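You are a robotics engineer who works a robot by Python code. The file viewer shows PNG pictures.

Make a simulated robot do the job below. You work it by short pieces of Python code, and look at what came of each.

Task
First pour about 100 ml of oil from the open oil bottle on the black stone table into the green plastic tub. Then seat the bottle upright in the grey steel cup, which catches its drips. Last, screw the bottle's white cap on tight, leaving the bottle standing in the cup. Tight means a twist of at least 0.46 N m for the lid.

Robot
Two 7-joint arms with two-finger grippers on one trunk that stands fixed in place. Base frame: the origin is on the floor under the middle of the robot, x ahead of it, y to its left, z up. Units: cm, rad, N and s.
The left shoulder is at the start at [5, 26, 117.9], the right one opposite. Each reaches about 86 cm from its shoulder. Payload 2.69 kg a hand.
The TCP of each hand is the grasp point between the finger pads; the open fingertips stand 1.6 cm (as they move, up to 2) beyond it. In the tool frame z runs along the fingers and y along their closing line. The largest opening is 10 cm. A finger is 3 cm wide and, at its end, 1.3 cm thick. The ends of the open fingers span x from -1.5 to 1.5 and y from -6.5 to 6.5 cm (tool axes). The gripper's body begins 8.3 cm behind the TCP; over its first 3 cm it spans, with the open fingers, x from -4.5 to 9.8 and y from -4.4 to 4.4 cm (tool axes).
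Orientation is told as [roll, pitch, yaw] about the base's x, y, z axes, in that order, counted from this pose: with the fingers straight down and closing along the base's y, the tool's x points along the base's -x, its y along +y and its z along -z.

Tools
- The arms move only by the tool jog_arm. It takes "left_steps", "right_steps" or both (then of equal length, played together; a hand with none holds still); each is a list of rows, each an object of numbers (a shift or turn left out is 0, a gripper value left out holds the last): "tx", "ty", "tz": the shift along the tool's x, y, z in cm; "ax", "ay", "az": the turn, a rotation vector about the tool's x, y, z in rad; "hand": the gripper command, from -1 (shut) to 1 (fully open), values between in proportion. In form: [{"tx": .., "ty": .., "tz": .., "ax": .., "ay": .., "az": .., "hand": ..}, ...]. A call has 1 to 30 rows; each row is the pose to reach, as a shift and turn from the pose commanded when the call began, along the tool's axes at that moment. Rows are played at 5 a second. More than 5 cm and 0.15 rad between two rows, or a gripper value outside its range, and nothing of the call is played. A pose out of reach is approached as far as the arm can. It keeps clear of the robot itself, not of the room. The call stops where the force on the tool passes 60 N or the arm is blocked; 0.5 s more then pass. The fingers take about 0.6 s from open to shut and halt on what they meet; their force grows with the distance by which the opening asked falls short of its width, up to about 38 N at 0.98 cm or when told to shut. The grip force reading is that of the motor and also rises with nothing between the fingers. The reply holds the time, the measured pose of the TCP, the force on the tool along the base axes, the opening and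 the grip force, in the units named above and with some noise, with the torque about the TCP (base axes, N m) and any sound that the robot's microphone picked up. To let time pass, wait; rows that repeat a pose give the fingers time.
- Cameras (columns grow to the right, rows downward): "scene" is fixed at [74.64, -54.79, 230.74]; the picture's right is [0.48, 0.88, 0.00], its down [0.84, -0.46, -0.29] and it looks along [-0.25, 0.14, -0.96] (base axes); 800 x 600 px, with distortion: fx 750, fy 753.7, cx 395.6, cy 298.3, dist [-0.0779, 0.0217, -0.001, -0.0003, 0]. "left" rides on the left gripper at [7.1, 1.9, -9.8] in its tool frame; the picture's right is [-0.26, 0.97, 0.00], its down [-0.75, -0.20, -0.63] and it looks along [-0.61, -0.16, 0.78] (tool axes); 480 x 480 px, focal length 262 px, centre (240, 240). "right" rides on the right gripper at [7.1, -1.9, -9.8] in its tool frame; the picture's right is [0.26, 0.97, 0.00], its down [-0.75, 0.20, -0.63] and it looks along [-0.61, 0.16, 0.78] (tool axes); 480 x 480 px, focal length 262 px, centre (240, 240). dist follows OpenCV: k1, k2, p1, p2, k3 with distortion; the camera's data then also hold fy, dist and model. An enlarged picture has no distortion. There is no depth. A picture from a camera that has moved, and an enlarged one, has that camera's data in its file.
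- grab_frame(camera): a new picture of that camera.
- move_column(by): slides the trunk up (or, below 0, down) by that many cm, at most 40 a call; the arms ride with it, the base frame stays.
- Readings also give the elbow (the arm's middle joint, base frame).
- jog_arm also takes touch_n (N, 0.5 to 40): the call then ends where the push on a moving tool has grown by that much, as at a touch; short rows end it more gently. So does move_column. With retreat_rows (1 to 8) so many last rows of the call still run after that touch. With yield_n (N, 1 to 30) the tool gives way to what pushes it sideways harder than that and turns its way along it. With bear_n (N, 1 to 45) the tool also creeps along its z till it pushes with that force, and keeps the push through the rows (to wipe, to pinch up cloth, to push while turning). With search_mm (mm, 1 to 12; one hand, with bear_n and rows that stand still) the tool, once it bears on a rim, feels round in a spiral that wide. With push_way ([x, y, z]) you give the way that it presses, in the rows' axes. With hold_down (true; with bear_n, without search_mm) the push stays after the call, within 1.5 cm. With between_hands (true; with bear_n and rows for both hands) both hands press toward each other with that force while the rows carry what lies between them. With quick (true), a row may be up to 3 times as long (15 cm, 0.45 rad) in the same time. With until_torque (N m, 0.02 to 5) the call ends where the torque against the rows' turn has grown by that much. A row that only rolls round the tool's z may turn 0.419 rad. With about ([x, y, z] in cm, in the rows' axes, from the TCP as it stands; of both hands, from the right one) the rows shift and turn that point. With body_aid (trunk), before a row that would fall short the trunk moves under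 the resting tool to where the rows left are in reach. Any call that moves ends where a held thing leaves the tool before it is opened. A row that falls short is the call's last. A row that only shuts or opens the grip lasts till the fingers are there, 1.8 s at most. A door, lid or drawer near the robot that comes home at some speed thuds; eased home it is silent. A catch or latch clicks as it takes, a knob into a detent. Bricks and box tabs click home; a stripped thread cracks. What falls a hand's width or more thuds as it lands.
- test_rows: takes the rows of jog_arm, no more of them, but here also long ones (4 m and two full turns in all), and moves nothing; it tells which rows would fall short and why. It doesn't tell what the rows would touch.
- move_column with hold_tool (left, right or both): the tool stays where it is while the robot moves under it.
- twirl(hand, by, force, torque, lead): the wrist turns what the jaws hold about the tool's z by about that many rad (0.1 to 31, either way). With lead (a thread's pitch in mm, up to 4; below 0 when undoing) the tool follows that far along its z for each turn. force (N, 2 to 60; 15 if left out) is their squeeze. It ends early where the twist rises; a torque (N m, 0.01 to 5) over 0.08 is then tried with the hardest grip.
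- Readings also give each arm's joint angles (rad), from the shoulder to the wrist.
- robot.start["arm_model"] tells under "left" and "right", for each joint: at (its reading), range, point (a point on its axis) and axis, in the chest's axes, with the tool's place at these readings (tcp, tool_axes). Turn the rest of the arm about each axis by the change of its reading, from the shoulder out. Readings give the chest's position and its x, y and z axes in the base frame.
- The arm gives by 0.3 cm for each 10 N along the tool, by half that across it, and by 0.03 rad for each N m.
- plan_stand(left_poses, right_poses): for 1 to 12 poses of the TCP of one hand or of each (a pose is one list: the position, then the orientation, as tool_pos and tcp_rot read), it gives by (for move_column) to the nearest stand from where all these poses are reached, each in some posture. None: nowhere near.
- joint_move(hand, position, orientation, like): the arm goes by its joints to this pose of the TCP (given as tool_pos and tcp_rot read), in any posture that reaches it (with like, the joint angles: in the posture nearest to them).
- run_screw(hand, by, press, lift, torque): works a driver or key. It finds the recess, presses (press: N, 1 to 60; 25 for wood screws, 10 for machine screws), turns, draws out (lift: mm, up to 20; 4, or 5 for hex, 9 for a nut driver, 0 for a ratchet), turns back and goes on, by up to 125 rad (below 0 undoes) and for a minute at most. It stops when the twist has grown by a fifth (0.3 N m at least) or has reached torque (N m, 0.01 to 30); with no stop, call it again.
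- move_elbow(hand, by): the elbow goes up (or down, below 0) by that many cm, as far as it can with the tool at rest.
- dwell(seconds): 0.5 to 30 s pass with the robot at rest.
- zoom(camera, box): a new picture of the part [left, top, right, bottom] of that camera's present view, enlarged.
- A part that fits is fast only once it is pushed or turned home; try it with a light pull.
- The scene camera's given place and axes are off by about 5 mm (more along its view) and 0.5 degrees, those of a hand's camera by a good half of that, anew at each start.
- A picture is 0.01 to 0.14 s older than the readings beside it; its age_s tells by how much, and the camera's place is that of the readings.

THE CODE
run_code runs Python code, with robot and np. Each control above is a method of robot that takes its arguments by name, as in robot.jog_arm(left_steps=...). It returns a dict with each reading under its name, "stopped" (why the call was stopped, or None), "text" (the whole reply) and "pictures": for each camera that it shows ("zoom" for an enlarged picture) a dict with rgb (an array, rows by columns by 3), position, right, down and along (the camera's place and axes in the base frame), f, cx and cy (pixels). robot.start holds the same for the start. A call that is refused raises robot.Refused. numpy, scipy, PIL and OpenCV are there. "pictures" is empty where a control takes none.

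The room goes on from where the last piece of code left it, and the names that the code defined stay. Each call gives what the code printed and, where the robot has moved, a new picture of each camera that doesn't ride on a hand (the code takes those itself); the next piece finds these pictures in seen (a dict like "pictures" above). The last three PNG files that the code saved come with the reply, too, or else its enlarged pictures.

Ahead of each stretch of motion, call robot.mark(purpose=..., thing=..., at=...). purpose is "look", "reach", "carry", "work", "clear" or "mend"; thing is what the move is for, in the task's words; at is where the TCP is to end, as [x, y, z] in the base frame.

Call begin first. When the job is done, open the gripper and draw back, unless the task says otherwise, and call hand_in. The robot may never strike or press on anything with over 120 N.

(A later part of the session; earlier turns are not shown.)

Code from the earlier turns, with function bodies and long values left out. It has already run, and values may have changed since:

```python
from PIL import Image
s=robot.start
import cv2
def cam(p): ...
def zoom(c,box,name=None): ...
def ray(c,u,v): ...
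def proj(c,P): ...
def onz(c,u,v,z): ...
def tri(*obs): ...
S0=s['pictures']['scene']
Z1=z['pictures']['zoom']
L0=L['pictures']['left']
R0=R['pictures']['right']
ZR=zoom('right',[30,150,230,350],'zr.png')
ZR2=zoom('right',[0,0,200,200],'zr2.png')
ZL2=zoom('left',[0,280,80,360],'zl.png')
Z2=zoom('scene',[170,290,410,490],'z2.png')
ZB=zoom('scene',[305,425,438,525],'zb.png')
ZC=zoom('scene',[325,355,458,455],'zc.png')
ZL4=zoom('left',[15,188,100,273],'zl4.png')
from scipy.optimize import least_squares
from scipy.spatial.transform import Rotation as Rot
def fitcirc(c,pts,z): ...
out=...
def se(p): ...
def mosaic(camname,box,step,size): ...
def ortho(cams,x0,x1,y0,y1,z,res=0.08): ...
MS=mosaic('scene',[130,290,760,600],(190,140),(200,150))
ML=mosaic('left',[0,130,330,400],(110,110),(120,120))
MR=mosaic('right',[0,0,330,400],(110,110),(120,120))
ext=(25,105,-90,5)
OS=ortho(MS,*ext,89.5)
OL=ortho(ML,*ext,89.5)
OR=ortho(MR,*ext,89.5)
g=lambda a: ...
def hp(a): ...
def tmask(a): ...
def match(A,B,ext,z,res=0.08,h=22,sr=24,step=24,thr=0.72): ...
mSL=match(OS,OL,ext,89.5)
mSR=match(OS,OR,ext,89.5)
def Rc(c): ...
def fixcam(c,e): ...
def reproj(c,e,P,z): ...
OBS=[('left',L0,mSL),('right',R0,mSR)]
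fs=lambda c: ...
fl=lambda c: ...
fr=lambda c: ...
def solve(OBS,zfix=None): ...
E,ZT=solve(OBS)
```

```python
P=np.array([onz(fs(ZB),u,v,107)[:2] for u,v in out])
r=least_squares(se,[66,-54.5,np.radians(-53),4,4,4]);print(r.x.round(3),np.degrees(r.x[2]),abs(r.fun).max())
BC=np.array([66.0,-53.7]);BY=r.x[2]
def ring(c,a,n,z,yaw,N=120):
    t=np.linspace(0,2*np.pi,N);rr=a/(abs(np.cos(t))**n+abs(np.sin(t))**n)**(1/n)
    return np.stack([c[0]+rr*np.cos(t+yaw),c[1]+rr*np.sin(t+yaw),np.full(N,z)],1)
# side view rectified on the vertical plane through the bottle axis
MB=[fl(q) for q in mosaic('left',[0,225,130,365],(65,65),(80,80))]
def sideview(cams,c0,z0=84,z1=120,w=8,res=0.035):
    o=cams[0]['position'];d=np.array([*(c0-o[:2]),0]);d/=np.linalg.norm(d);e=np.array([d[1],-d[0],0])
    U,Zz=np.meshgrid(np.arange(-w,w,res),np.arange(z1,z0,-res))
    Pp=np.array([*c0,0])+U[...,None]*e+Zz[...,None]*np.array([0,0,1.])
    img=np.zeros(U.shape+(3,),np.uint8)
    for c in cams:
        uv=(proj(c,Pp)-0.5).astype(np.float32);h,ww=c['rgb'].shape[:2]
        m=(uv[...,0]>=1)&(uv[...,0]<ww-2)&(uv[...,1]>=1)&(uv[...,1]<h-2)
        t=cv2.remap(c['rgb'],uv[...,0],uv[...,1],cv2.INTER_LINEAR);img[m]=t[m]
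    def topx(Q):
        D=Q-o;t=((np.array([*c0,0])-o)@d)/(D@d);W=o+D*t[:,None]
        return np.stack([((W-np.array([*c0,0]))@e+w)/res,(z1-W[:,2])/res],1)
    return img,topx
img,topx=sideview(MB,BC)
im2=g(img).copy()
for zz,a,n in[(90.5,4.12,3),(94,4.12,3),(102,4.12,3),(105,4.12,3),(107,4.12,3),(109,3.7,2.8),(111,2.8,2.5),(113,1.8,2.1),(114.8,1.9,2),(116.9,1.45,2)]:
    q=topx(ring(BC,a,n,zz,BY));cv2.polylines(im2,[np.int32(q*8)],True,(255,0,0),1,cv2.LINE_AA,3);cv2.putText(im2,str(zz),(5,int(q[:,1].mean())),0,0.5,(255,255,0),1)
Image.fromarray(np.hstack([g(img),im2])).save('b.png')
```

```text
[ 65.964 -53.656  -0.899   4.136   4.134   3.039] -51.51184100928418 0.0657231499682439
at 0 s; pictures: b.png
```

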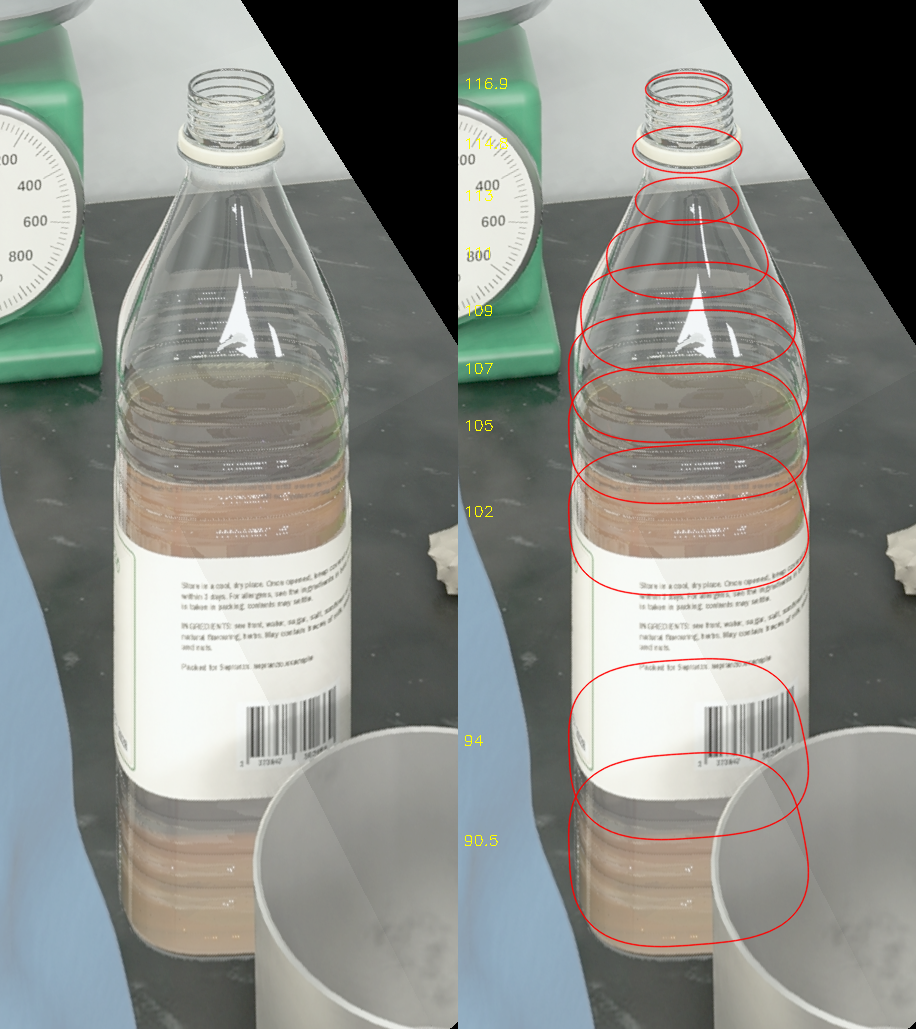

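```python
AM=s['arm_model']
def fk(side,q,chest=117.89):
    m=AM[side];R=np.eye(3);t=np.zeros(3);pts=[]
    for i in range(7):
        p=np.array(m['point'][i]);a=np.array(m['axis'][i]);a=a/np.linalg.norm(a)
        pts.append(R@p+t+[0,0,chest])
        Ri=Rot.from_rotvec(a*(q[i]-m['at'][i])).as_matrix()
        t=t+R@(p-Ri@p);R=R@Ri
    T=np.array(m['tool_axes']).T;U,_,V=np.linalg.svd(T)
    return R@np.array(m['tcp'])+t+[0,0,chest],R@(U@V),np.array(pts)
R00=np.diag([-1.,1,-1])
def rpy2R(r): return Rot.from_euler('xyz',r).as_matrix()@R00
def R2rpy(R): return Rot.from_matrix(R@R00).as_euler('xyz')
def ik(side,p,R,q0,chest=117.89,w=0.05):
    rg=np.array(AM[side]['range']);q0=np.clip(q0,rg[:,0]+1e-3,rg[:,1]-1e-3)
    def f(q):
        P,Q,_=fk(side,q,chest);return np.r_[P-p,30*Rot.from_matrix(Q@R.T).as_rotvec(),w*(q-q0)]
    r=least_squares(f,q0,bounds=(rg[:,0],rg[:,1]));return r.x,np.linalg.norm(r.fun[:6])
def sideR(head,pitch,camup=True):
    h,p=np.radians([head,pitch]);z=np.array([np.cos(h)*np.cos(p),np.sin(h)*np.cos(p),-np.sin(p)])
    x=np.array([np.cos(h)*np.sin(p),np.sin(h)*np.sin(p),np.cos(p)])*(1 if camup else -1)
    return np.stack([x,np.cross(z,x),z],1)
# bottle interior
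pz=np.array([89.85,90.6,106.8,108,109,111,113,114.2,117.0])-89.7
pa=np.array([3.5,4.03,4.03,3.93,3.68,2.87,2.0,1.35,1.35]);pn=np.array([3,3,3,2.9,2.8,2.5,2.15,2,2])
gx=np.arange(-4.7,4.71,0.12);gz=np.arange(0.2,27.3,0.12)
X,Y,Zz=np.meshgrid(gx,gx,gz);A=np.interp(Zz,pz,pa);N=np.interp(Zz,pz,pn)
ins=(abs(X/A)**N+abs(Y/A)**N)<1;VP=np.stack([X[ins],Y[ins],Zz[ins]],1);dv=0.12**3
print('total',len(VP)*dv,[(h,round((VP[:,2]<h-89.7).sum()*dv)) for h in(103,104,105,106)])
def Vkeep(th,head=0):
    t=np.radians(th);hh=VP[:,2]*np.cos(t)-VP[:,0]*np.sin(t);return (hh<27.3*np.cos(t)-1.35*np.sin(t)+head).sum()*dv
print([(t,round(Vkeep(t))) for t in range(50,92,2)])
for head in(-55,-70,-85):
    print(head,robot.plan_stand(left_poses=[[54.5,-47.3,104,*R2rpy(sideR(head,10))]])['text'])
q0=np.array(s['right_joint angles'])
rng=np.random.default_rng(0)
for head,pitch,up in[(-51.5,15,True),(38.5,15,True),(-51.5,35,False),(38.5,30,False)]:
    print(head,pitch,up)
    for k in range(5):
        q,e=ik('right',np.array([66,-53.7,103]),sideR(head,pitch,up),q0+(k>0)*rng.normal(0,1,7));print('  ',q.round(2),round(e,2),fk('right',q)[2][3].round(0))
```

```text
total 1225.35072 [(103, 752), (104, 807), (105, 862), (106, 924)]
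[(50, 1216), (52, 1215), (54, 1214), (56, 1211), (58, 1207), (60, 1201), (62, 1192), (64, 1180), (66, 1165), (68, 1147), (70, 1124), (72, 1095), (74, 1059), (76, 1010), (78, 946), (80, 859), (82, 761), (84, 662), (86, 561), (88, 462), (90, 361)]
-55 by: None
-70 by: None
-85 by: None
-51.5 15 True
   [-1.    2.57 -0.07  1.63 -2.86  1.   -3.  ] 16.86 [ 29. -44. 131.]
   [ 0.72  0.66 -0.44  1.46 -0.36 -1.31 -2.01] 0.0 [ 24. -45.  99.]
   [ 0.65  0.13  0.22  1.46 -0.77 -1.01 -2.51] 0.0 [ 26. -31.  93.]
   [-1.    2.57 -0.07  1.63 -2.86  1.   -3.  ] 16.86 [ 29. -44. 131.]
   [-1.    2.57 -0.07  1.63 -2.86  1.   -3.  ] 16.86 [ 29. -44. 131.]
38.5 15 True
   [ 0.84  0.87 -0.21  0.81 -1.2   1.19 -1.29] 0.0 [ 22. -51. 105.]
   [ 0.93  0.99 -0.61  0.81 -0.84  1.07 -1.37] 0.0 [ 21. -53. 108.]
   [ 1.18  1.09 -1.21  0.81 -0.37  0.97 -1.53] 0.0 [ 21. -54. 112.]
   [ 0.92  0.98 -0.57  0.81 -0.88  1.08 -1.36] 0.0 [ 21. -53. 108.]
   [ 0.98  1.02 -0.74  0.81 -0.73  1.04 -1.4 ] 0.0 [ 21. -53. 109.]
-51.5 35 False
   [-1.03  2.43  0.51  1.38 -2.11  0.98 -1.31] 0.0 [ 28. -47. 130.]
   [ 2.05 -0.14  2.47  1.38  2.56 -0.11  1.46] 0.0 [ 35. -23. 132.]
   [-1.15  2.31  0.78  1.38 -2.24  1.11 -1.41] 0.0 [ 27. -49. 126.]
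   [ 1.26  0.93 -1.19  1.38 -2.7   1.41 -1.8 ] 0.0 [ 25. -51. 112.]
   [-1.15  2.31  0.78  1.38 -2.24  1.11 -1.41] 0.0 [ 27. -49. 126.]
38.5 30 False
   [-1.14  2.41 -0.08  0.82 -2.18 -1.09 -1.88] 0.0 [ 28. -48. 126.]
   [ 1.89  0.95 -2.57  0.79 -2.86 -0.96 -1.65] 0.38 [ 24. -52. 123.]
   [ 1.89  0.95 -2.57  0.79 -2.86 -0.96 -1.65] 0.38 [ 24. -52. 123.]
   [-1.14  2.35  0.07  0.82 -2.35 -1.04 -1.83] 0.0 [ 27. -49. 126.]
   [1.91 0.51 2.57 0.82 1.54 1.32 1.18] 0.0 [ 32. -43. 126.]
at 0 s; pictures: scene
```

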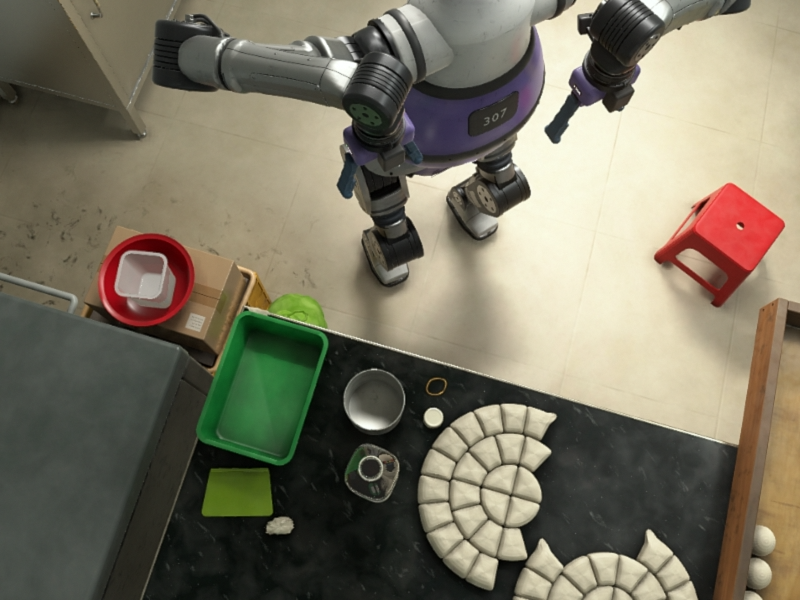

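```python
def segd(P,a,b):
    t=np.clip((P-a)@(b-a)/((b-a)@(b-a)),0,1);return np.linalg.norm(P-a-t*(b-a))
def jpath(qa,qb,chest=117.89,n=11,show=True):
    A=fk('right',qa,chest)[0];B=fk('right',qb,chest)[0]
    for t in np.linspace(0,1,n):
        p,Rm,pts=fk('right',qa+(qb-qa)*t,chest)
        print('   ',round(t,1),p.round(1),'z',Rm[:,2].round(2),'el',pts[3].round(0),'wr',pts[5].round(0),'dev',round(segd(p,A,B),1),'dB',round(np.hypot(*(p[:2]-BC)),1))
for head,pitch,back,seed in[(-51.5,18,14,[0.8,0.9,-0.8,1.8,0,-1.5,-1.8]),(-51.5,18,14,[-0.7,2.3,0.5,1.8,0.7,-1.3,-1.6]),(38.5,18,9,[1.0,1.2,-1.0,1.0,-0.5,1.1,-1.5])]:
    Rg=sideR(head,pitch);pg=np.array([66,-53.7,103])-back*Rg[:,2]
    q,e=ik('right',pg,Rg,np.array(seed));print(head,pg.round(1),q.round(2),round(e,2));jpath(q0,q)
```

```text
-51.5 [ 57.7 -43.3 107.3] [ 0.89  0.84 -0.82  1.91 -0.11 -1.82 -1.83] 0.0
    0.0 [ 30.3 -32.7 131.8] z [-0. -0. -1.] el [  6. -50. 141.] wr [ 30. -33. 152.] dev 0.0 dB 41.5
    0.1 [ 35.5 -31.7 131.4] z [ 0.24  0.38 -0.89] el [  5. -53. 137.] wr [ 31. -39. 150.] dev 3.8 dB 37.6
    0.2 [ 40.9 -32.2 133.4] z [ 0.48  0.63 -0.61] el [  4. -56. 132.] wr [ 31. -45. 146.] dev 8.6 dB 33.0
    0.3 [ 45.9 -34.9 136.2] z [ 0.67  0.7  -0.24] el [  4. -58. 128.] wr [ 32. -49. 141.] dev 13.7 dB 27.5
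    0.4 [ 50.3 -39.6 137.9] z [0.81 0.58 0.11] el [  5. -59. 123.] wr [ 34. -51. 136.] dev 18.3 dB 21.1
    0.5 [ 54.  -45.3 137.2] z [0.88 0.32 0.34] el [  7. -59. 119.] wr [ 36. -52. 130.] dev 21.5 dB 14.7
    0.6 [ 57.1 -50.1 133.5] z [ 0.91 -0.    0.41] el [  9. -59. 114.] wr [ 38. -50. 125.] dev 22.3 dB 9.6
    0.7 [ 59.5 -52.7 127.3] z [ 0.9  -0.3   0.32] el [ 13. -57. 111.] wr [ 41. -47. 121.] dev 20.3 dB 6.6
    0.8 [ 60.6 -52.2 119.8] z [ 0.84 -0.52  0.12] el [ 16. -55. 108.] wr [ 43. -41. 117.] dev 15.2 dB 5.6
    0.9 [ 60.1 -48.7 112.7] z [ 0.74 -0.66 -0.11] el [ 20. -53. 106.] wr [ 45. -35. 115.] dev 8.0 dB 7.7
    1.0 [ 57.7 -43.3 107.3] z [ 0.59 -0.74 -0.31] el [ 24. -50. 104.] wr [ 46. -28. 114.] dev 0.0 dB 13.3
-51.5 [ 57.7 -43.3 107.3] [-0.97  2.4   0.64  1.91  0.67 -1.56 -0.96] 0.0
    0.0 [ 30.3 -32.7 131.8] z [-0. -0. -1.] el [  6. -50. 141.] wr [ 30. -33. 152.] dev 0.0 dB 41.5
    0.1 [ 35.3 -26.2 129.9] z [ 0.08  0.29 -0.95] el [  8. -50. 141.] wr [ 34. -32. 149.] dev 7.9 dB 41.2
    0.2 [ 40.2 -20.4 129.4] z [ 0.18  0.55 -0.82] el [ 10. -49. 141.] wr [ 37. -32. 146.] dev 15.1 dB 42.1
    0.3 [ 45.4 -16.4 129.9] z [ 0.3   0.72 -0.62] el [ 13. -49. 140.] wr [ 39. -31. 143.] dev 21.0 dB 42.6
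    0.4 [ 51.2 -14.8 130.4] z [ 0.47  0.78 -0.41] el [ 15. -49. 139.] wr [ 41. -31. 139.] dev 25.3 dB 41.6
    0.5 [ 57.  -15.9 129.8] z [ 0.67  0.7  -0.25] el [ 17. -49. 139.] wr [ 43. -30. 135.] dev 27.3 dB 38.8
    0.6 [ 62.1 -19.6 127.4] z [ 0.85  0.5  -0.16] el [ 19. -48. 137.] wr [ 45. -30. 131.] dev 26.8 dB 34.3
    0.7 [ 65.3 -25.1 123.2] z [ 0.97  0.21 -0.16] el [ 21. -48. 136.] wr [ 46. -29. 127.] dev 23.3 dB 28.6
    0.8 [ 65.8 -31.6 117.7] z [ 0.97 -0.13 -0.22] el [ 23. -48. 134.] wr [ 46. -29. 122.] dev 17.1 dB 22.1
    0.9 [ 63.1 -38.  112. ] z [ 0.84 -0.47 -0.29] el [ 25. -48. 133.] wr [ 46. -28. 118.] dev 8.9 dB 16.0
    1.0 [ 57.7 -43.3 107.3] z [ 0.59 -0.74 -0.31] el [ 27. -47. 131.] wr [ 46. -28. 114.] dev 0.0 dB 13.3
38.5 [ 59.3 -59.  105.8] [ 1.05  1.27 -0.98  0.92 -0.51  1.08 -1.43] 0.0
    0.0 [ 30.3 -32.7 131.8] z [-0. -0. -1.] el [  6. -50. 141.] wr [ 30. -33. 152.] dev 0.0 dB 41.5
    0.1 [ 32.3 -36.6 132.4] z [ 0.09  0.21 -0.97] el [  4. -52. 138.] wr [ 30. -41. 152.] dev 3.2 dB 37.8
    0.2 [ 34.4 -41.  132.4] z [ 0.2   0.39 -0.9 ] el [  3. -54. 135.] wr [ 30. -49. 151.] dev 6.3 dB 34.1
    0.3 [ 36.5 -45.6 131.4] z [ 0.32  0.52 -0.79] el [  2. -56. 131.] wr [ 30. -56. 148.] dev 8.9 dB 30.5
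    0.4 [ 38.9 -50.1 129.5] z [ 0.42  0.61 -0.67] el [  2. -57. 128.] wr [ 30. -63. 143.] dev 10.7 dB 27.3
    0.5 [ 41.5 -54.  126.6] z [ 0.51  0.66 -0.55] el [  3. -58. 125.] wr [ 31. -68. 138.] dev 11.6 dB 24.5
    0.6 [ 44.5 -57.1 122.8] z [ 0.59  0.68 -0.44] el [  5. -59. 121.] wr [ 32. -71. 132.] dev 11.3 dB 21.7
    0.7 [ 47.9 -59.1 118.6] z [ 0.65  0.67 -0.36] el [  7. -59. 119.] wr [ 35. -73. 126.] dev 9.8 dB 18.9
    0.8 [ 51.6 -60.1 114.1] z [ 0.69  0.65 -0.31] el [  9. -59. 116.] wr [ 37. -73. 121.] dev 7.2 dB 15.8
    0.9 [ 55.4 -59.9 109.7] z [ 0.72  0.62 -0.3 ] el [ 12. -58. 114.] wr [ 41. -73. 116.] dev 3.9 dB 12.3
    1.0 [ 59.3 -59.  105.8] z [ 0.74  0.59 -0.31] el [ 15. -57. 113.] wr [ 44. -71. 112.] dev 0.0 dB 8.6
at 0 s; pictures: none, as the robot has not moved
```

```python
ZK=zoom('scene',[0,280,400,600]);Image.fromarray(g(ZK['rgb'])).save('k.png')
ZK2=zoom('right',[0,0,130,130]);Image.fromarray(g(ZK2['rgb'])).save('k2.png')
for zz in(85,90,95,100,105,110,115,120):
    a=onz(fs(S0),186,352,zz);b=onz(fs(S0),105,598,zz);c=onz(fs(S0),0,295,zz);print(zz,a.round(1),b.round(1),c.round(1),(a[0]+a[1]).round(1),(b[0]+b[1]).round(1))
print(onz(fs(S0),140,600,89.7),onz(fs(S0),245,305,89.7))
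TUB=np.array([onz(fs(Z2),*uv,96.9) for uv in[(258,66),(512,135),(395,515),(125,440)]]);print(TUB,TUB.mean(0))
print(tri((fs(Z2),395,515),(fr(ZR2),95,462)),tri((fs(Z2),512,135),(fr(ZR2),304,308)))
```

```text
85 [ 26.  -75.1  85. ] [  61.2 -107.8   85. ] [  -3.5 -104.5   85. ] -49.0 -46.6
90 [ 27.7 -74.4  90. ] [  61.6 -106.    90. ] [  -0.8 -102.8   90. ] -46.7 -44.4
95 [ 29.4 -73.7  95. ] [  62.1 -104.2   95. ] [   1.8 -101.1   95. ] -44.3 -42.1
100 [ 31. -73. 100.] [  62.5 -102.4  100. ] [  4.5 -99.4 100. ] -42.0 -39.8
105 [ 32.7 -72.3 105. ] [  63.  -100.6  105. ] [  7.2 -97.7 105. ] -39.6 -37.6
110 [ 34.3 -71.6 110. ] [ 63.5 -98.8 110. ] [  9.9 -96.  110. ] -37.3 -35.3
115 [ 36.  -70.9 115. ] [ 63.9 -96.9 115. ] [ 12.5 -94.3 115. ] -34.9 -33.0
120 [ 37.7 -70.2 120. ] [ 64.4 -95.1 120. ] [ 15.2 -92.6 120. ] -32.6 -30.8
[  64.86057518 -100.62271332   89.7       ] [ 24.57307339 -60.26101781  89.7       ]
[[ 28.06739998 -61.14357564  96.9       ]
 [ 39.55404943 -49.31083617  96.9       ]
 [ 56.68034338 -65.81485435  96.9       ]
 [ 45.11746617 -77.88827823  96.9       ]] [ 42.35481474 -63.5393861   96.9       ]
(array([ 56.76874112, -65.71521015,  97.1470357 ]), [0.1, 0.1]) (array([ 39.84334115, -49.26007825,  97.80505771]), [0.1, 0.1])
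at 0 s; pictures: k.png, k2.png
```

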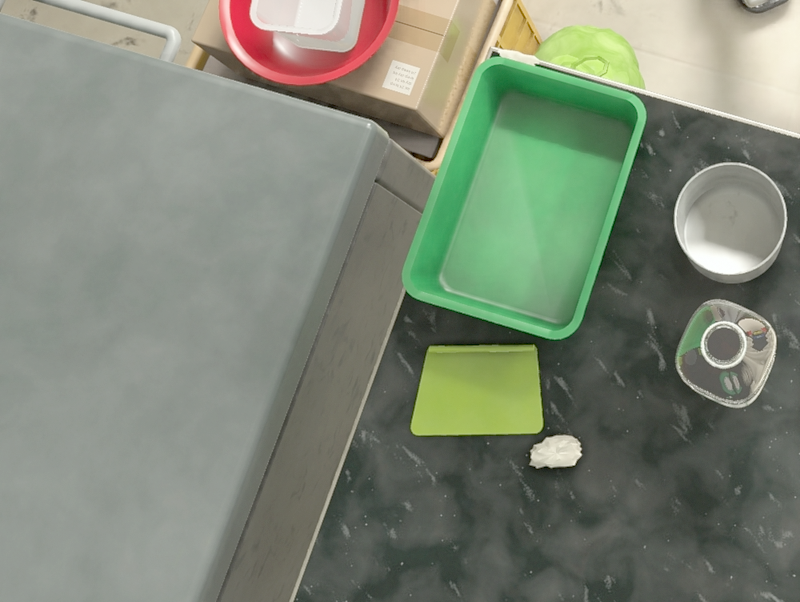

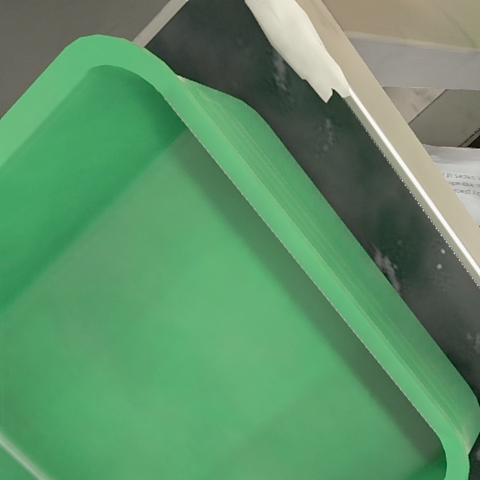

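```python
HEAD=38.5;PITCH=20
Rg=sideR(HEAD,PITCH);G=np.array([65.96,-53.68,103.0]);pg=G-9.5*Rg[:,2]
q,e=ik('right',pg,Rg,np.array([1.1,1.35,-1.1,0.95,-0.45,1.1,-1.45]));print(q.round(2),e,fk('right',q)[2][[3,5]].round(1))
robot.mark(purpose='reach',thing='oil bottle',at=G.tolist())
st=robot.joint_move(hand='right',position=pg.tolist(),orientation=R2rpy(Rg).tolist(),like=q.tolist())
print(st['text'])
CP,CR=pg.copy(),Rg.copy()
R1=robot.grab_frame(camera='right')['pictures']['right'];Image.fromarray(R1['rgb']).resize((960,960),Image.LANCZOS).save('r.png')
```

```text
[ 1.15  1.3  -1.11  0.93 -0.5   1.08 -1.41] 2.059724693211052e-05 [[ 15.1 -57.3 114.3]
 [ 43.9 -71.2 113.3]]
clock: 3.4
left_tool_pos: [37.6, -1.75, 133.09]
left_tcp_rot: [0.001, 0.001, 0.002]
left_ft_force: [-0.4, 1.3, -0.5]
left_torque: [0.02, 0.04, -0.04]
left_gripper_width: 9.99
left_grasp_force: 0.1
left_joint angles: [2.267, 0.058, -1.36, 1.206, -0.953, 1.995, -1.777]
left_elbow: [30.02, 26.05, 139.45]
right_tool_pos: [59.0, -59.29, 106.3]
right_tcp_rot: [-0.002, 1.221, -2.474]
right_ft_force: [0.9, -0.4, 0.8]
right_torque: [-0.02, -0.01, 0.0]
right_gripper_width: 9.96
right_grasp_force: 0.0
right_joint angles: [1.105, 1.292, -1.038, 0.932, -0.539, 1.091, -1.389]
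right_elbow: [15.06, -57.22, 113.53]
trunk travel left (down, up): [-23.7, 8.6]
chest position: [0.06, -0.08, 117.78]
chest axes: [[1.0, 0.0001, 0.0], [-0.0001, 1.0, 0.0], [0.0, 0.0, 1.0]]
at 3 s; pictures: scene, r.png
```

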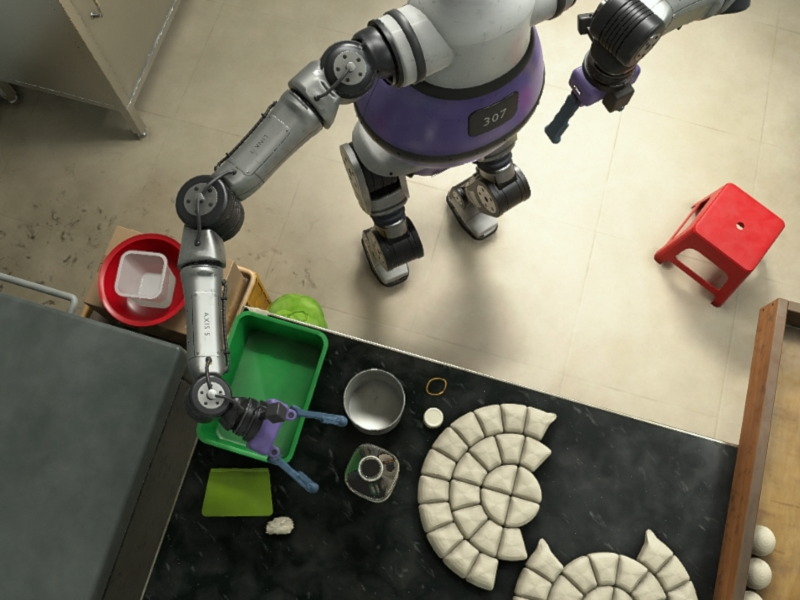

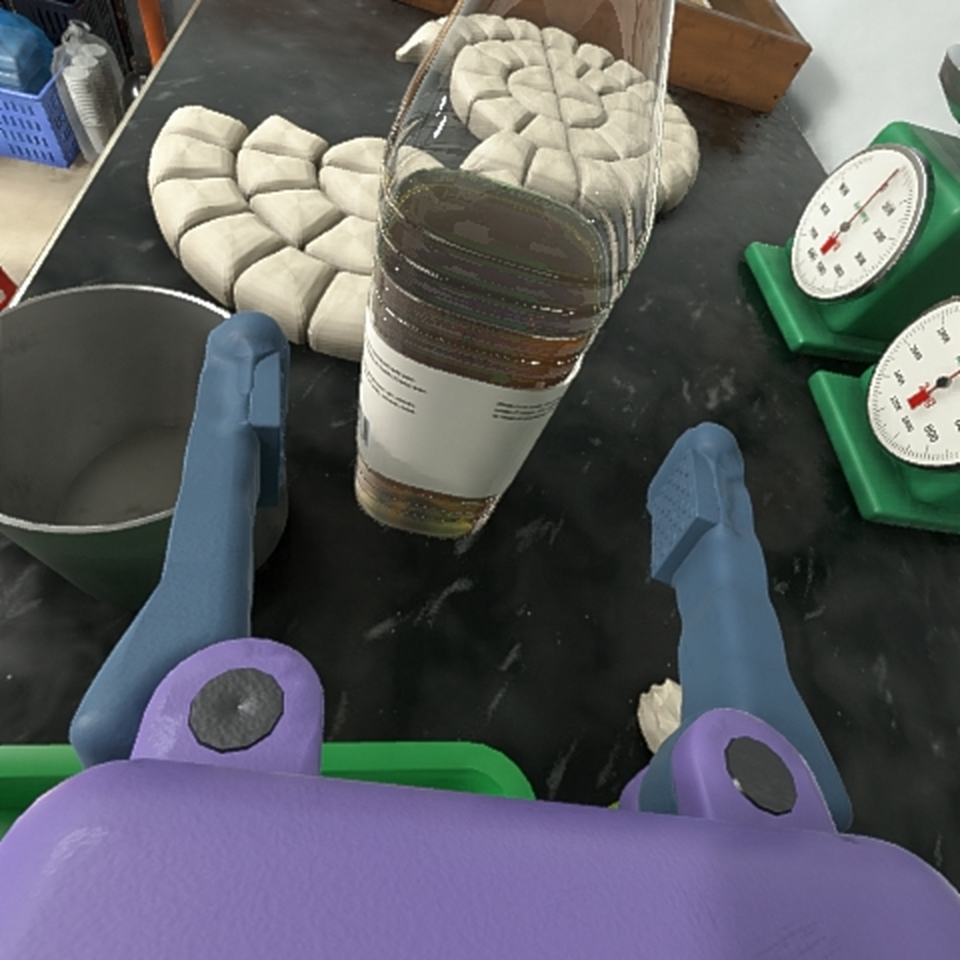

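```python
MR1=mosaic('right',[0,0,450,400],(150,150),(160,160))
OR1=ortho(MR1,*ext,89.5)
mSR1=match(OS,OR1,ext,89.5,thr=0.65);print(len(mSR1))
OBS=OBS[:2]+[('right',R1,mSR1)]
E,ZT=solve(OBS);print(E['per'].round(4))
fr1=lambda c:fixcam(c,E['right']+E['per'][2])
print('cap',tri((fs(Z1),516,236),(fr(ZR),362,178)))
print('mouth',tri((fs(Z1),296,416),(fl(ZL2),81,414)))
for zz in(98.5,99,99.5,100):
  print(zz,fitcirc(fs(ZC),[(296,85),(112,266),(481,268),(296,451),(167,138),(426,138)],zz),fitcirc(fl(ZL4),[(50,232),(135,165),(260,197),(369,320),(275,391),(130,343)],zz),fitcirc(fr1(R1),np.array([(5,306),(110,284),(200,299),(10,523),(70,532),(160,521)])/2,zz))
P=np.array([onz(fs(ZB),u,v,107)[:2] for u,v in out])
r=least_squares(se,[66,-54.5,np.radians(-53),4,4,4]);print(r.x.round(3),np.degrees(r.x[2]));BC=r.x[:2].copy();BY=r.x[2];BA=r.x[3]
def stitch(cams,base,k=2):
    b=dict(base);b['f']=base['f']*k;b['cx']=base['cx']*k;b['cy']=base['cy']*k
    U,V=np.meshgrid(np.arange(480*k)+.5,np.arange(480*k)+.5);img=cv2.resize(base['rgb'],None,fx=k,fy=k)
    for c in cams:
        u=((U-b['cx'])/b['f']*c['f']+c['cx']-.5).astype(np.float32);v=((V-b['cy'])/b['f']*c['f']+c['cy']-.5).astype(np.float32)
        m=(u>0)&(v>0)&(u<479)&(v<479);img[m]=cv2.remap(c['rgb'],u,v,cv2.INTER_LINEAR)[m]
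    b['rgb']=img;return b
def draw(img,c,Q,col=(255,0,0)): cv2.polylines(img,[np.int32((proj(c,Q)-.5)*8)],True,col,1,cv2.LINE_AA,3)
B1=fr1(stitch(MR1,R1,3));im=g(B1['rgb']).copy()
for zz,a in[(ZT+.8,BA),(ZT+5.5,BA),(ZT+13.5,BA),(ZT+15.7,BA-.1)]: draw(im,B1,ring(BC,a,3,zz,BY))
Image.fromarray(np.hstack([g(B1['rgb'])[:850,480:1050],im[:850,480:1050]])).save('b.png')
```

```text
101
z 89.89 +- 0.16 med [np.float64(0.009), np.float64(0.008), np.float64(0.007)]
[[-0.1134 -0.0588 -0.1998  0.0029  0.0065  0.0026]
 [-0.1589  0.0747  0.8065 -0.0033  0.0013  0.0011]
 [-0.0768  0.2361 -0.5475  0.0016  0.0002 -0.0032]]
[[-0.0177  0.0083  0.0465 -0.0004  0.0001  0.0001]
 [ 0.0144  0.0227 -0.0733 -0.0005 -0.0001 -0.0004]
 [-0.0229  0.0035  0.0417  0.0007  0.0001  0.0001]]
cap (array([ 61.54628522, -38.99238119,  91.63204243]), [0.03, 0.03])
mouth (array([ 65.98512289, -53.80950389, 117.06391646]), [0.09, 0.09])
98.5 (array([ 54.43, -47.35,   5.45]), np.float64(0.02)) (array([ 55.03, -48.35,   5.51]), np.float64(0.06)) (array([ 54.67, -46.54,   5.74]), np.float64(0.09))
99 (array([ 54.51, -47.38,   5.43]), np.float64(0.02)) (array([ 54.75, -47.81,   5.45]), np.float64(0.06)) (array([ 54.6 , -46.98,   5.58]), np.float64(0.09))
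99.5 (array([ 54.58, -47.41,   5.4 ]), np.float64(0.02)) (array([ 54.48, -47.26,   5.39]), np.float64(0.06)) (array([ 54.53, -47.42,   5.42]), np.float64(0.08))
100 (array([ 54.66, -47.43,   5.38]), np.float64(0.02)) (array([ 54.21, -46.71,   5.32]), np.float64(0.06)) (array([ 54.46, -47.86,   5.26]), np.float64(0.08))
[ 65.991 -53.77   -0.899   4.133   4.131   3.039] -51.53527989710277
at 3 s; pictures: b.png
```

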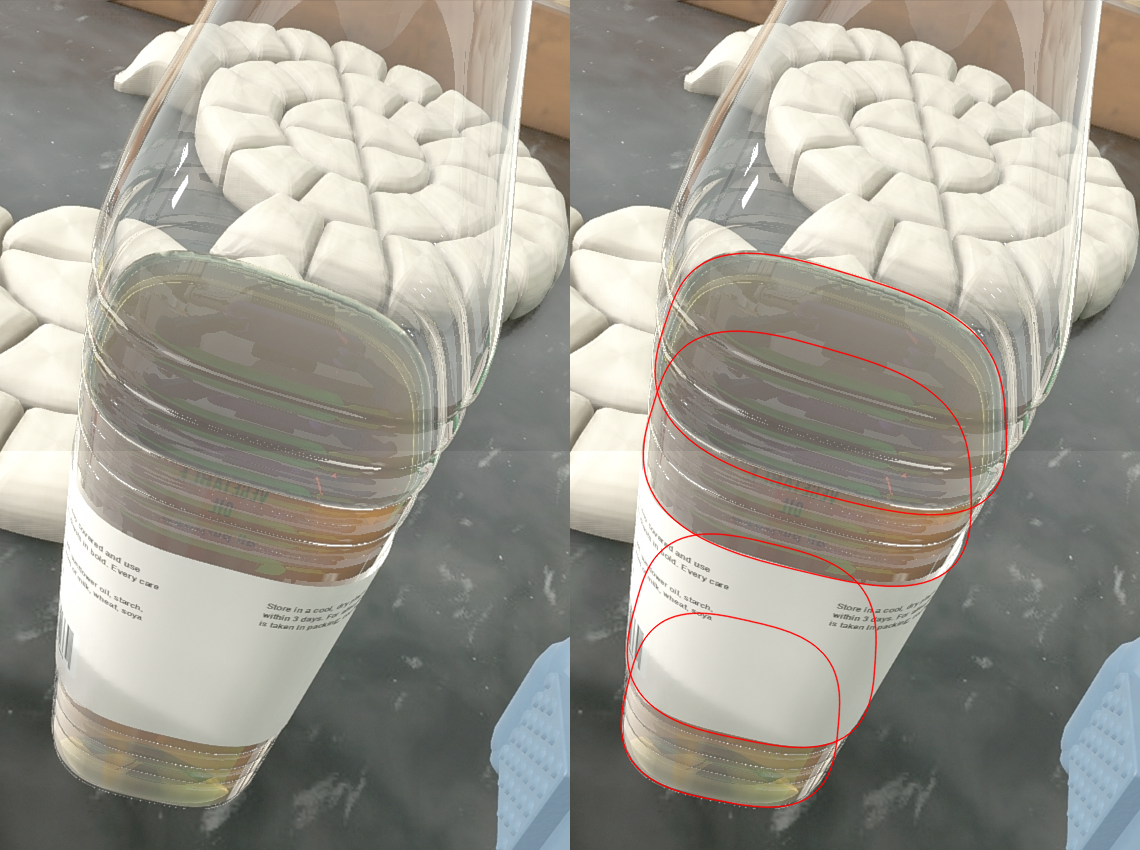

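```python
def mkrows(poses):
    rows=[]
    for ps in poses:
        p,Rm=ps[0],ps[1];t=CR.T@(np.array(p)-CP);a=Rot.from_matrix(CR.T@Rm).as_rotvec()
        d=dict(tx=t[0],ty=t[1],tz=t[2],ax=a[0],ay=a[1],az=a[2])
        if len(ps)>2 and ps[2] is not None: d['hand']=ps[2]
        rows.append({k:round(float(v),4) for k,v in d.items()})
    return rows
def meas(st): return np.array(st['right_tool_pos']),rpy2R(st['right_tcp_rot'])
def brief(st):
    p,Rm=meas(st)
    print('t',st['clock'],'stop',st['stopped'],'pos',p,'err',(p-CP).round(2),Rot.from_matrix(Rm@CR.T).as_rotvec().round(3),'F',st['right_ft_force'],'T',st['right_torque'],'w',st['right_gripper_width'],st['right_grasp_force'],'q',st['right_joint angles'],'el',st['right_elbow'],{k:v for k,v in st.items() if k not in s})
def go(poses,quiet=False,**kw):
    global CP,CR
    st=robot.jog_arm(right_steps=mkrows(poses),**kw)
    if st['stopped']: CP,CR=meas(st)
    else: CP,CR=np.array(poses[-1][0],float),poses[-1][1].copy()
    if not quiet: brief(st)
    return st
def ease(n): t=np.arange(1,n+1)/n;return t*t*(3-2*t)
G=np.array([65.99,-53.77,103.2])
st=go([(CP+(G-CP)*t,Rg) for t in ease(7)]+[(G,Rg,1.0),(G,Rg,0.48),(G,Rg,0.48)])
print(st['text'])
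R2=robot.grab_frame(camera='right')['pictures']['right'];Image.fromarray(R2['rgb']).resize((960,960),Image.LANCZOS).save('r.png')
```

```text
t 6.5 stop None pos [ 66.05 -53.74 103.35] err [0.06 0.03 0.15] [ 0.001  0.001 -0.001] F [-2.9, 2.0, 3.0] T [0.02, 0.04, 0.0] w 8.27 23.9 q [1.15, 1.082, -1.056, 0.824, -0.63, 1.004, -1.375] el [21.02, -54.15, 111.45] {'left_mean force': [-0.06, 0.03, 0.02], 'right_mean force': [-0.85, 0.68, 1.05], "right joints allow a turn about the tool's z of": [4.538, -1.745]}
clock: 6.5
left_tool_pos: [37.56, -1.71, 133.1]
left_tcp_rot: [-0.001, 0.001, 0.002]
left_ft_force: [0.6, -0.1, -0.7]
left_mean force: [-0.06, 0.03, 0.02]
left_torque: [0.03, 0.03, -0.03]
left_gripper_width: 9.99
left_grasp_force: 0.1
left_joint angles: [2.265, 0.058, -1.36, 1.208, -0.953, 1.995, -1.777]
left_elbow: [30.02, 26.05, 139.45]
right_tool_pos: [66.05, -53.74, 103.35]
right_tcp_rot: [-0.004, 1.222, -2.474]
right_ft_force: [-2.9, 2.0, 3.0]
right_mean force: [-0.85, 0.68, 1.05]
right_torque: [0.02, 0.04, 0.0]
right_gripper_width: 8.27
right_grasp_force: 23.9
right_joint angles: [1.15, 1.082, -1.056, 0.824, -0.63, 1.004, -1.375]
right_elbow: [21.02, -54.15, 111.45]
right joints allow a turn about the tool's z of: [4.538, -1.745]
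trunk travel left (down, up): [-23.7, 8.6]
chest position: [0.01, -0.05, 117.78]
chest axes: [[1.0, 0.0, 0.0005], [0.0, 1.0, -0.0004], [-0.0005, 0.0004, 1.0]]
at 7 s; pictures: scene, r.png
```

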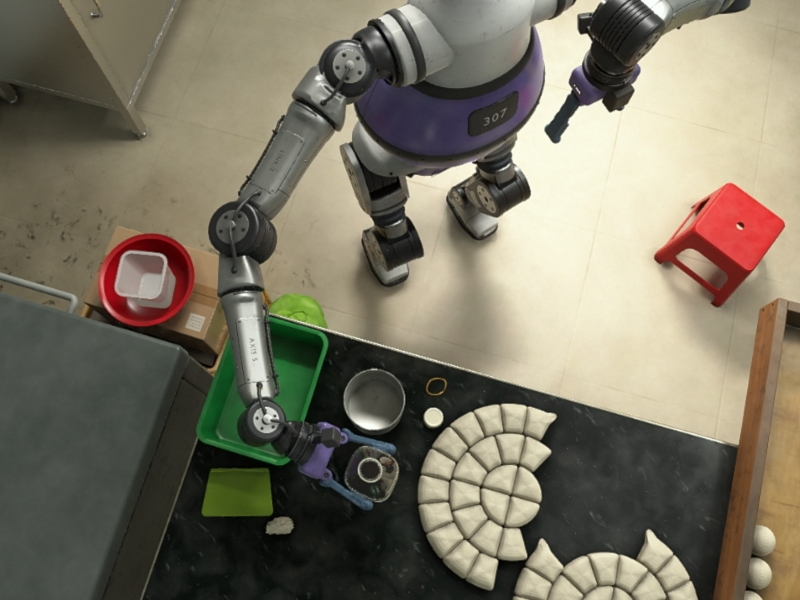

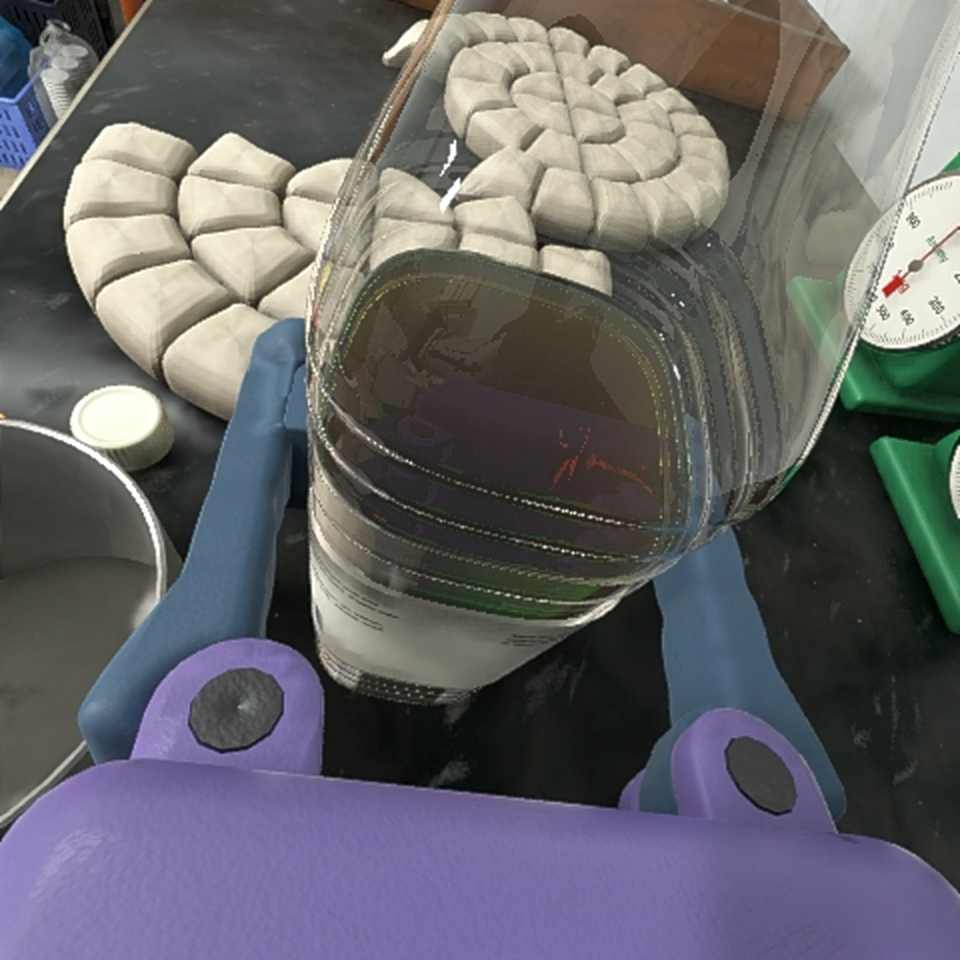

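```python
def hires(box=[0,0,480,400],k=3):
    r0=robot.grab_frame(camera='right')['pictures']['right']
    M=mosaic('right',box,(155,155),(160,160))
    return stitch(M,r0,k),M,r0
H2,MR2,R2=hires([0,0,465,400])
OR2=ortho(MR2,*ext,89.5);mSR2=match(OS,OR2,ext,89.5,thr=0.65);print(len(mSR2))
OBS=OBS[:3]+[('right',R2,mSR2)];E,ZT=solve(OBS)
fr2=lambda c:fixcam(c,E['right']+E['per'][3])
Image.fromarray(g(H2['rgb'])[200:1100,400:1250]).save('h2.png')
ZCAP=zoom('right',[20,175,100,255],'cap.png')
pG,RG=meas(st)
Rz=lambda d:Rot.from_euler('z',d,degrees=True).as_matrix();Rx=lambda d:Rot.from_euler('x',d,degrees=True).as_matrix()
RB0=Rz(38.5);RBT=RB0.T@Rg;tB=RB0.T@(pG-np.array([*BC,ZT]));print('tcp in bottle',tB)
def toolR(head,th): return Rz(head)@Rx(th)@RBT
SURF=np.concatenate([ring([0,0],np.interp(h,pz,pa)+.1,np.interp(h,pz,pn),h,0,24) for h in np.arange(0,27.3,1.0)])
PH=12;TP=np.array([39.0,-48.0,106.4])
def sm(t): t=np.clip(t,0,1);return t*t*(3-2*t)
path=[]
for u in np.arange(1,29)/28:
    a=sm((u-.16)/.76);xy=G[:2]+(TP[:2]-G[:2])*a
    zz=G[2]+(116.3-G[2])*sm(u/.32)+(TP[2]-116.3)*sm((u-.55)/.45)
    th=72*sm((u-.3)/.7);hd=38.5+(PH-38.5)*a;p=np.array([*xy,zz]);path.append((p,toolR(hd,th)))
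    W=(SURF-tB)@(Rz(hd)@Rx(th)).T+p
    dc=np.hypot(np.maximum(np.hypot(W[:,0]-54.55,W[:,1]+47.4)-5.45,0),np.maximum(W[:,2]-99.5,0)).min()
    d=W[:,:2]-[42.4,-63.6];al=abs(d@[.719,-.695])-13;ac=abs(d@[.695,.719])-9
    dt=np.sqrt(np.maximum(al,0)**2+np.maximum(ac,0)**2+np.maximum(W[:,2]-97.5,0)**2).min()
    print(round(u,2),p.round(1),round(th),round(dc,1),round(dt,1),'mouth',W[-24:].mean(0).round(1),'wrist',(p-20.5*path[-1][1][:,2]).round(0))
print(robot.test_rows(right_steps=mkrows(path+[(TP,toolR(PH,80)),(TP,toolR(PH,86))]))['text'])
```

```text
70
z 89.93 +- 0.15 med [np.float64(0.009), np.float64(0.008), np.float64(0.008), np.float64(0.008)]
[[-0.1545 -0.0529 -0.1609  0.0029  0.0066  0.0034]
 [-0.1842  0.1096  0.8327 -0.0034  0.0009  0.0016]
 [-0.0976  0.2486 -0.5431  0.0017 -0.0003 -0.0028]]
tcp in bottle [ 0.06486204 -0.01312057 13.42341041]
0.04 [ 66.  -53.8 103.7] 0 3.2 10.2 mouth [ 66.  -53.8 117.2] wrist [ 51. -66. 111.]
0.07 [ 66.  -53.8 104.9] 0 3.2 10.2 mouth [ 66.  -53.8 118.4] wrist [ 51. -66. 112.]
0.11 [ 66.  -53.8 106.6] 0 3.2 10.2 mouth [ 66.  -53.8 120.2] wrist [ 51. -66. 114.]
0.14 [ 66.  -53.8 108.7] 0 3.2 10.2 mouth [ 66.  -53.8 122.3] wrist [ 51. -66. 116.]
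0.18 [ 65.9 -53.8 110.9] 0 3.2 10.2 mouth [ 65.9 -53.8 124.5] wrist [ 51. -66. 118.]
0.21 [ 65.6 -53.7 113. ] 0 3.0 10.4 mouth [ 65.6 -53.7 126.5] wrist [ 50. -66. 120.]
0.25 [ 64.9 -53.5 114.7] 0 3.3 10.7 mouth [ 64.9 -53.5 128.3] wrist [ 50. -65. 122.]
0.29 [ 64.  -53.3 115.9] 0 3.5 10.8 mouth [ 64.  -53.3 129.5] wrist [ 49. -65. 123.]
0.32 [ 62.9 -53.1 116.3] 0 3.5 10.5 mouth [ 62.9 -53.1 129.9] wrist [ 47. -64. 123.]
0.36 [ 61.5 -52.8 116.3] 1 3.4 9.9 mouth [ 61.7 -53.1 129.9] wrist [ 46. -64. 123.]
0.39 [ 59.9 -52.5 116.3] 3 3.5 9.2 mouth [ 60.4 -53.2 129.9] wrist [ 44. -63. 123.]
0.43 [ 58.3 -52.1 116.3] 6 3.4 8.6 mouth [ 59.  -53.4 129.8] wrist [ 42. -63. 123.]
0.46 [ 56.5 -51.7 116.3] 10 3.0 8.1 mouth [ 57.6 -53.8 129.7] wrist [ 40. -62. 123.]
0.5 [ 54.6 -51.3 116.3] 14 2.9 7.6 mouth [ 56.1 -54.3 129.5] wrist [ 38. -62. 123.]
0.54 [ 52.7 -50.9 116.3] 19 2.9 7.3 mouth [ 54.6 -54.9 129.1] wrist [ 36. -61. 123.]
0.57 [ 50.8 -50.5 116.2] 24 3.0 7.1 mouth [ 53.  -55.6 128.6] wrist [ 34. -61. 123.]
0.61 [ 49.  -50.1 115.9] 29 3.0 6.8 mouth [ 51.4 -56.3 127.7] wrist [ 32. -60. 122.]
0.64 [ 47.1 -49.7 115.2] 35 3.7 6.5 mouth [ 49.8 -57.  126.4] wrist [ 30. -60. 121.]
0.68 [ 45.4 -49.4 114.3] 40 4.7 6.0 mouth [ 48.2 -57.7 124.7] wrist [ 29. -60. 120.]
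0.71 [ 43.9 -49.  113.3] 46 6.2 6.2 mouth [ 46.7 -58.4 122.8] wrist [ 27. -59. 118.]
0.75 [ 42.4 -48.7 112.2] 51 7.3 6.6 mouth [ 45.2 -58.9 120.7] wrist [ 25. -59. 117.]
0.79 [ 41.2 -48.5 111. ] 56 8.0 6.7 mouth [ 44.  -59.4 118.6] wrist [ 24. -59. 115.]
0.82 [ 40.2 -48.3 109.8] 60 8.3 6.4 mouth [ 42.9 -59.7 116.6] wrist [ 23. -59. 113.]
0.86 [ 39.5 -48.1 108.8] 64 8.4 6.0 mouth [ 42.2 -60.  114.7] wrist [ 22. -58. 112.]
0.89 [ 39.1 -48.  107.8] 67 8.4 5.5 mouth [ 41.7 -60.3 113. ] wrist [ 22. -58. 111.]
0.93 [ 39.  -48.  107.1] 70 8.1 5.0 mouth [ 41.6 -60.5 111.7] wrist [ 22. -58. 109.]
0.96 [ 39.  -48.  106.6] 71 7.9 4.6 mouth [ 41.7 -60.6 110.9] wrist [ 22. -59. 109.]
1.0 [ 39.  -48.  106.4] 72 7.8 4.4 mouth [ 41.7 -60.6 110.6] wrist [ 22. -59. 109.]
every row is in reach
at 7 s; pictures: scene, h2.png, cap.png
```

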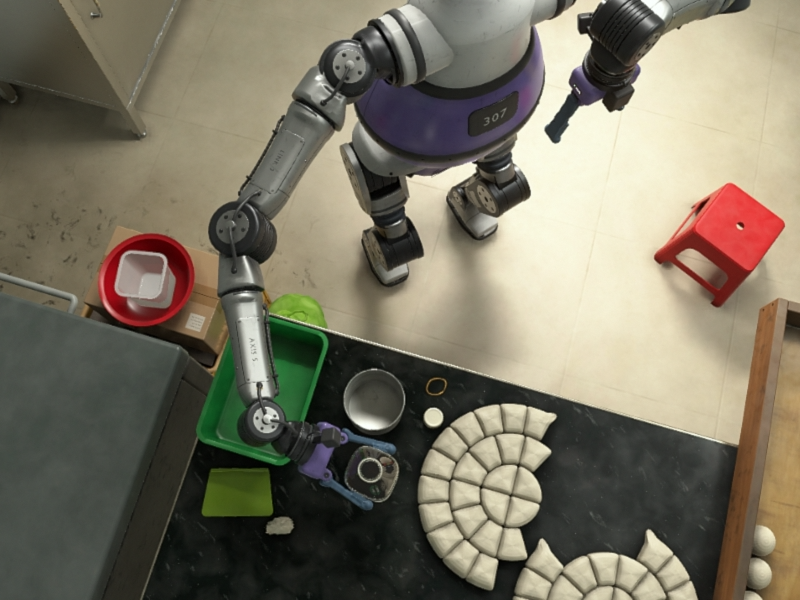

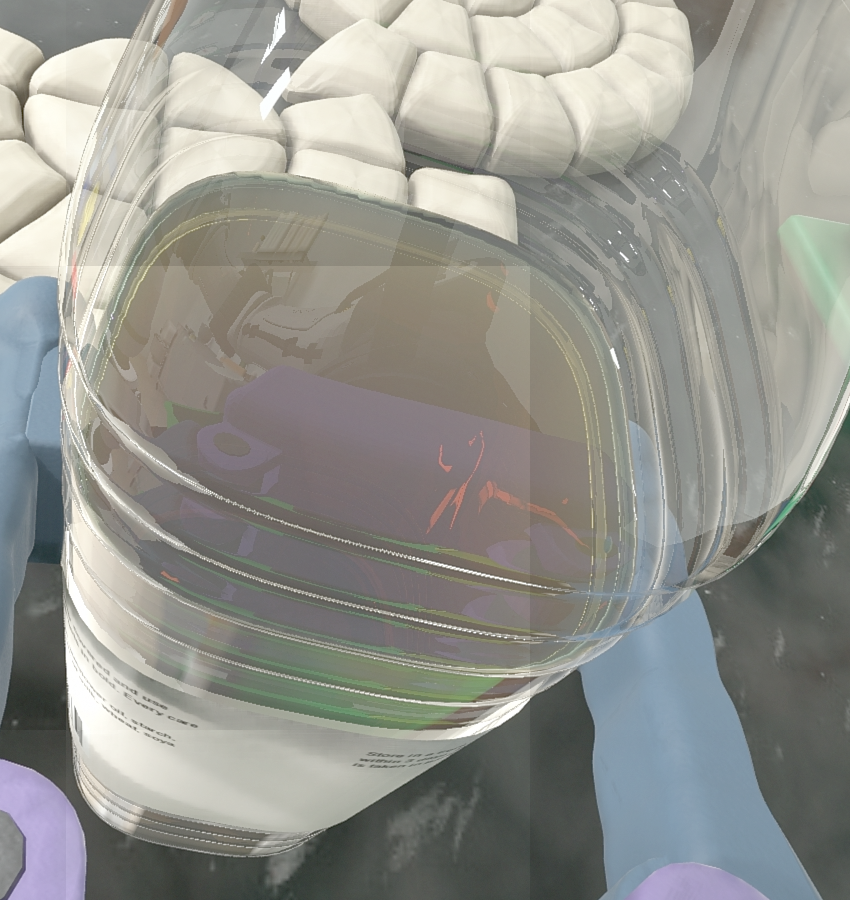

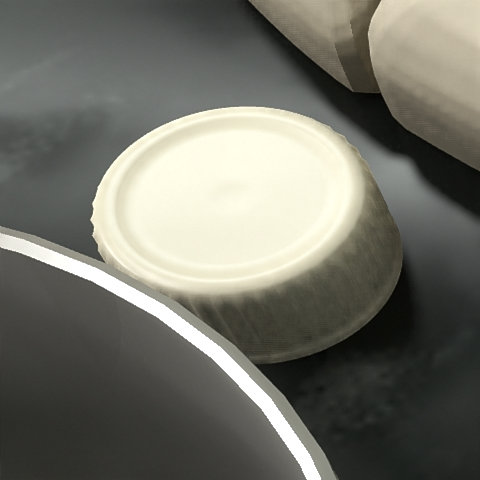

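```python
path=[]
for u in np.arange(1,29)/28:
    a=sm((u-.16)/.76);xy=G[:2]+(TP[:2]-G[:2])*a
    zz=G[2]+(116.3-G[2])*sm(u/.32)+(TP[2]-116.3)*sm((u-.55)/.45)
    th=70*sm((u-.3)/.7);hd=38.5+(PH-38.5)*a;path.append((np.array([*xy,zz]),toolR(hd,th)))
robot.mark(purpose='carry',thing='oil bottle',at=TP.tolist())
st=go(path)
robot.mark(purpose='work',thing='oil bottle',at=TP.tolist())
for i in range(2):
    st=robot.dwell(seconds=1.0);brief(st)
H3,MR3,R3=hires([0,0,480,400]);Image.fromarray(H3['rgb']).resize((960,960),Image.LANCZOS).save('r.png')
```

```text
t 12.6 stop None pos [ 39.02 -47.96 106.34] err [ 0.02  0.04 -0.06] [-0.004 -0.001 -0.003] F [0.3, -0.7, -7.0] T [-0.32, -0.03, 0.04] w 8.27 24.8 q [1.576, 2.077, -1.869, 2.037, 0.052, 0.565, -0.634] el [-9.28, -55.71, 117.35] {"right joints allow a turn about the tool's z of": [4.363, -3.316]}
t 13.6 stop None pos [ 39.02 -47.98 106.33] err [ 0.02  0.02 -0.07] [-0.002 -0.002  0.   ] F [1.2, 0.5, -6.9] T [-0.28, -0.07, 0.01] w 8.27 24.9 q [1.578, 2.077, -1.869, 2.037, 0.054, 0.567, -0.634] el [-9.28, -55.71, 117.35] {'left_mean force': [-0.16, 0.06, -0.21], 'right_mean force': [-0.28, -0.01, -7.35]}
t 14.6 stop None pos [ 39.02 -47.98 106.32] err [ 0.02  0.02 -0.08] [-0.002 -0.002  0.   ] F [0.1, -0.3, -7.4] T [-0.29, -0.07, -0.01] w 8.27 24.5 q [1.578, 2.077, -1.869, 2.037, 0.054, 0.567, -0.634] el [-9.28, -55.71, 117.35] {'left_mean force': [-0.32, 0.02, -0.17], 'right_mean force': [-0.1, -0.18, -7.55]}
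at 15 s; pictures: scene, r.png
```

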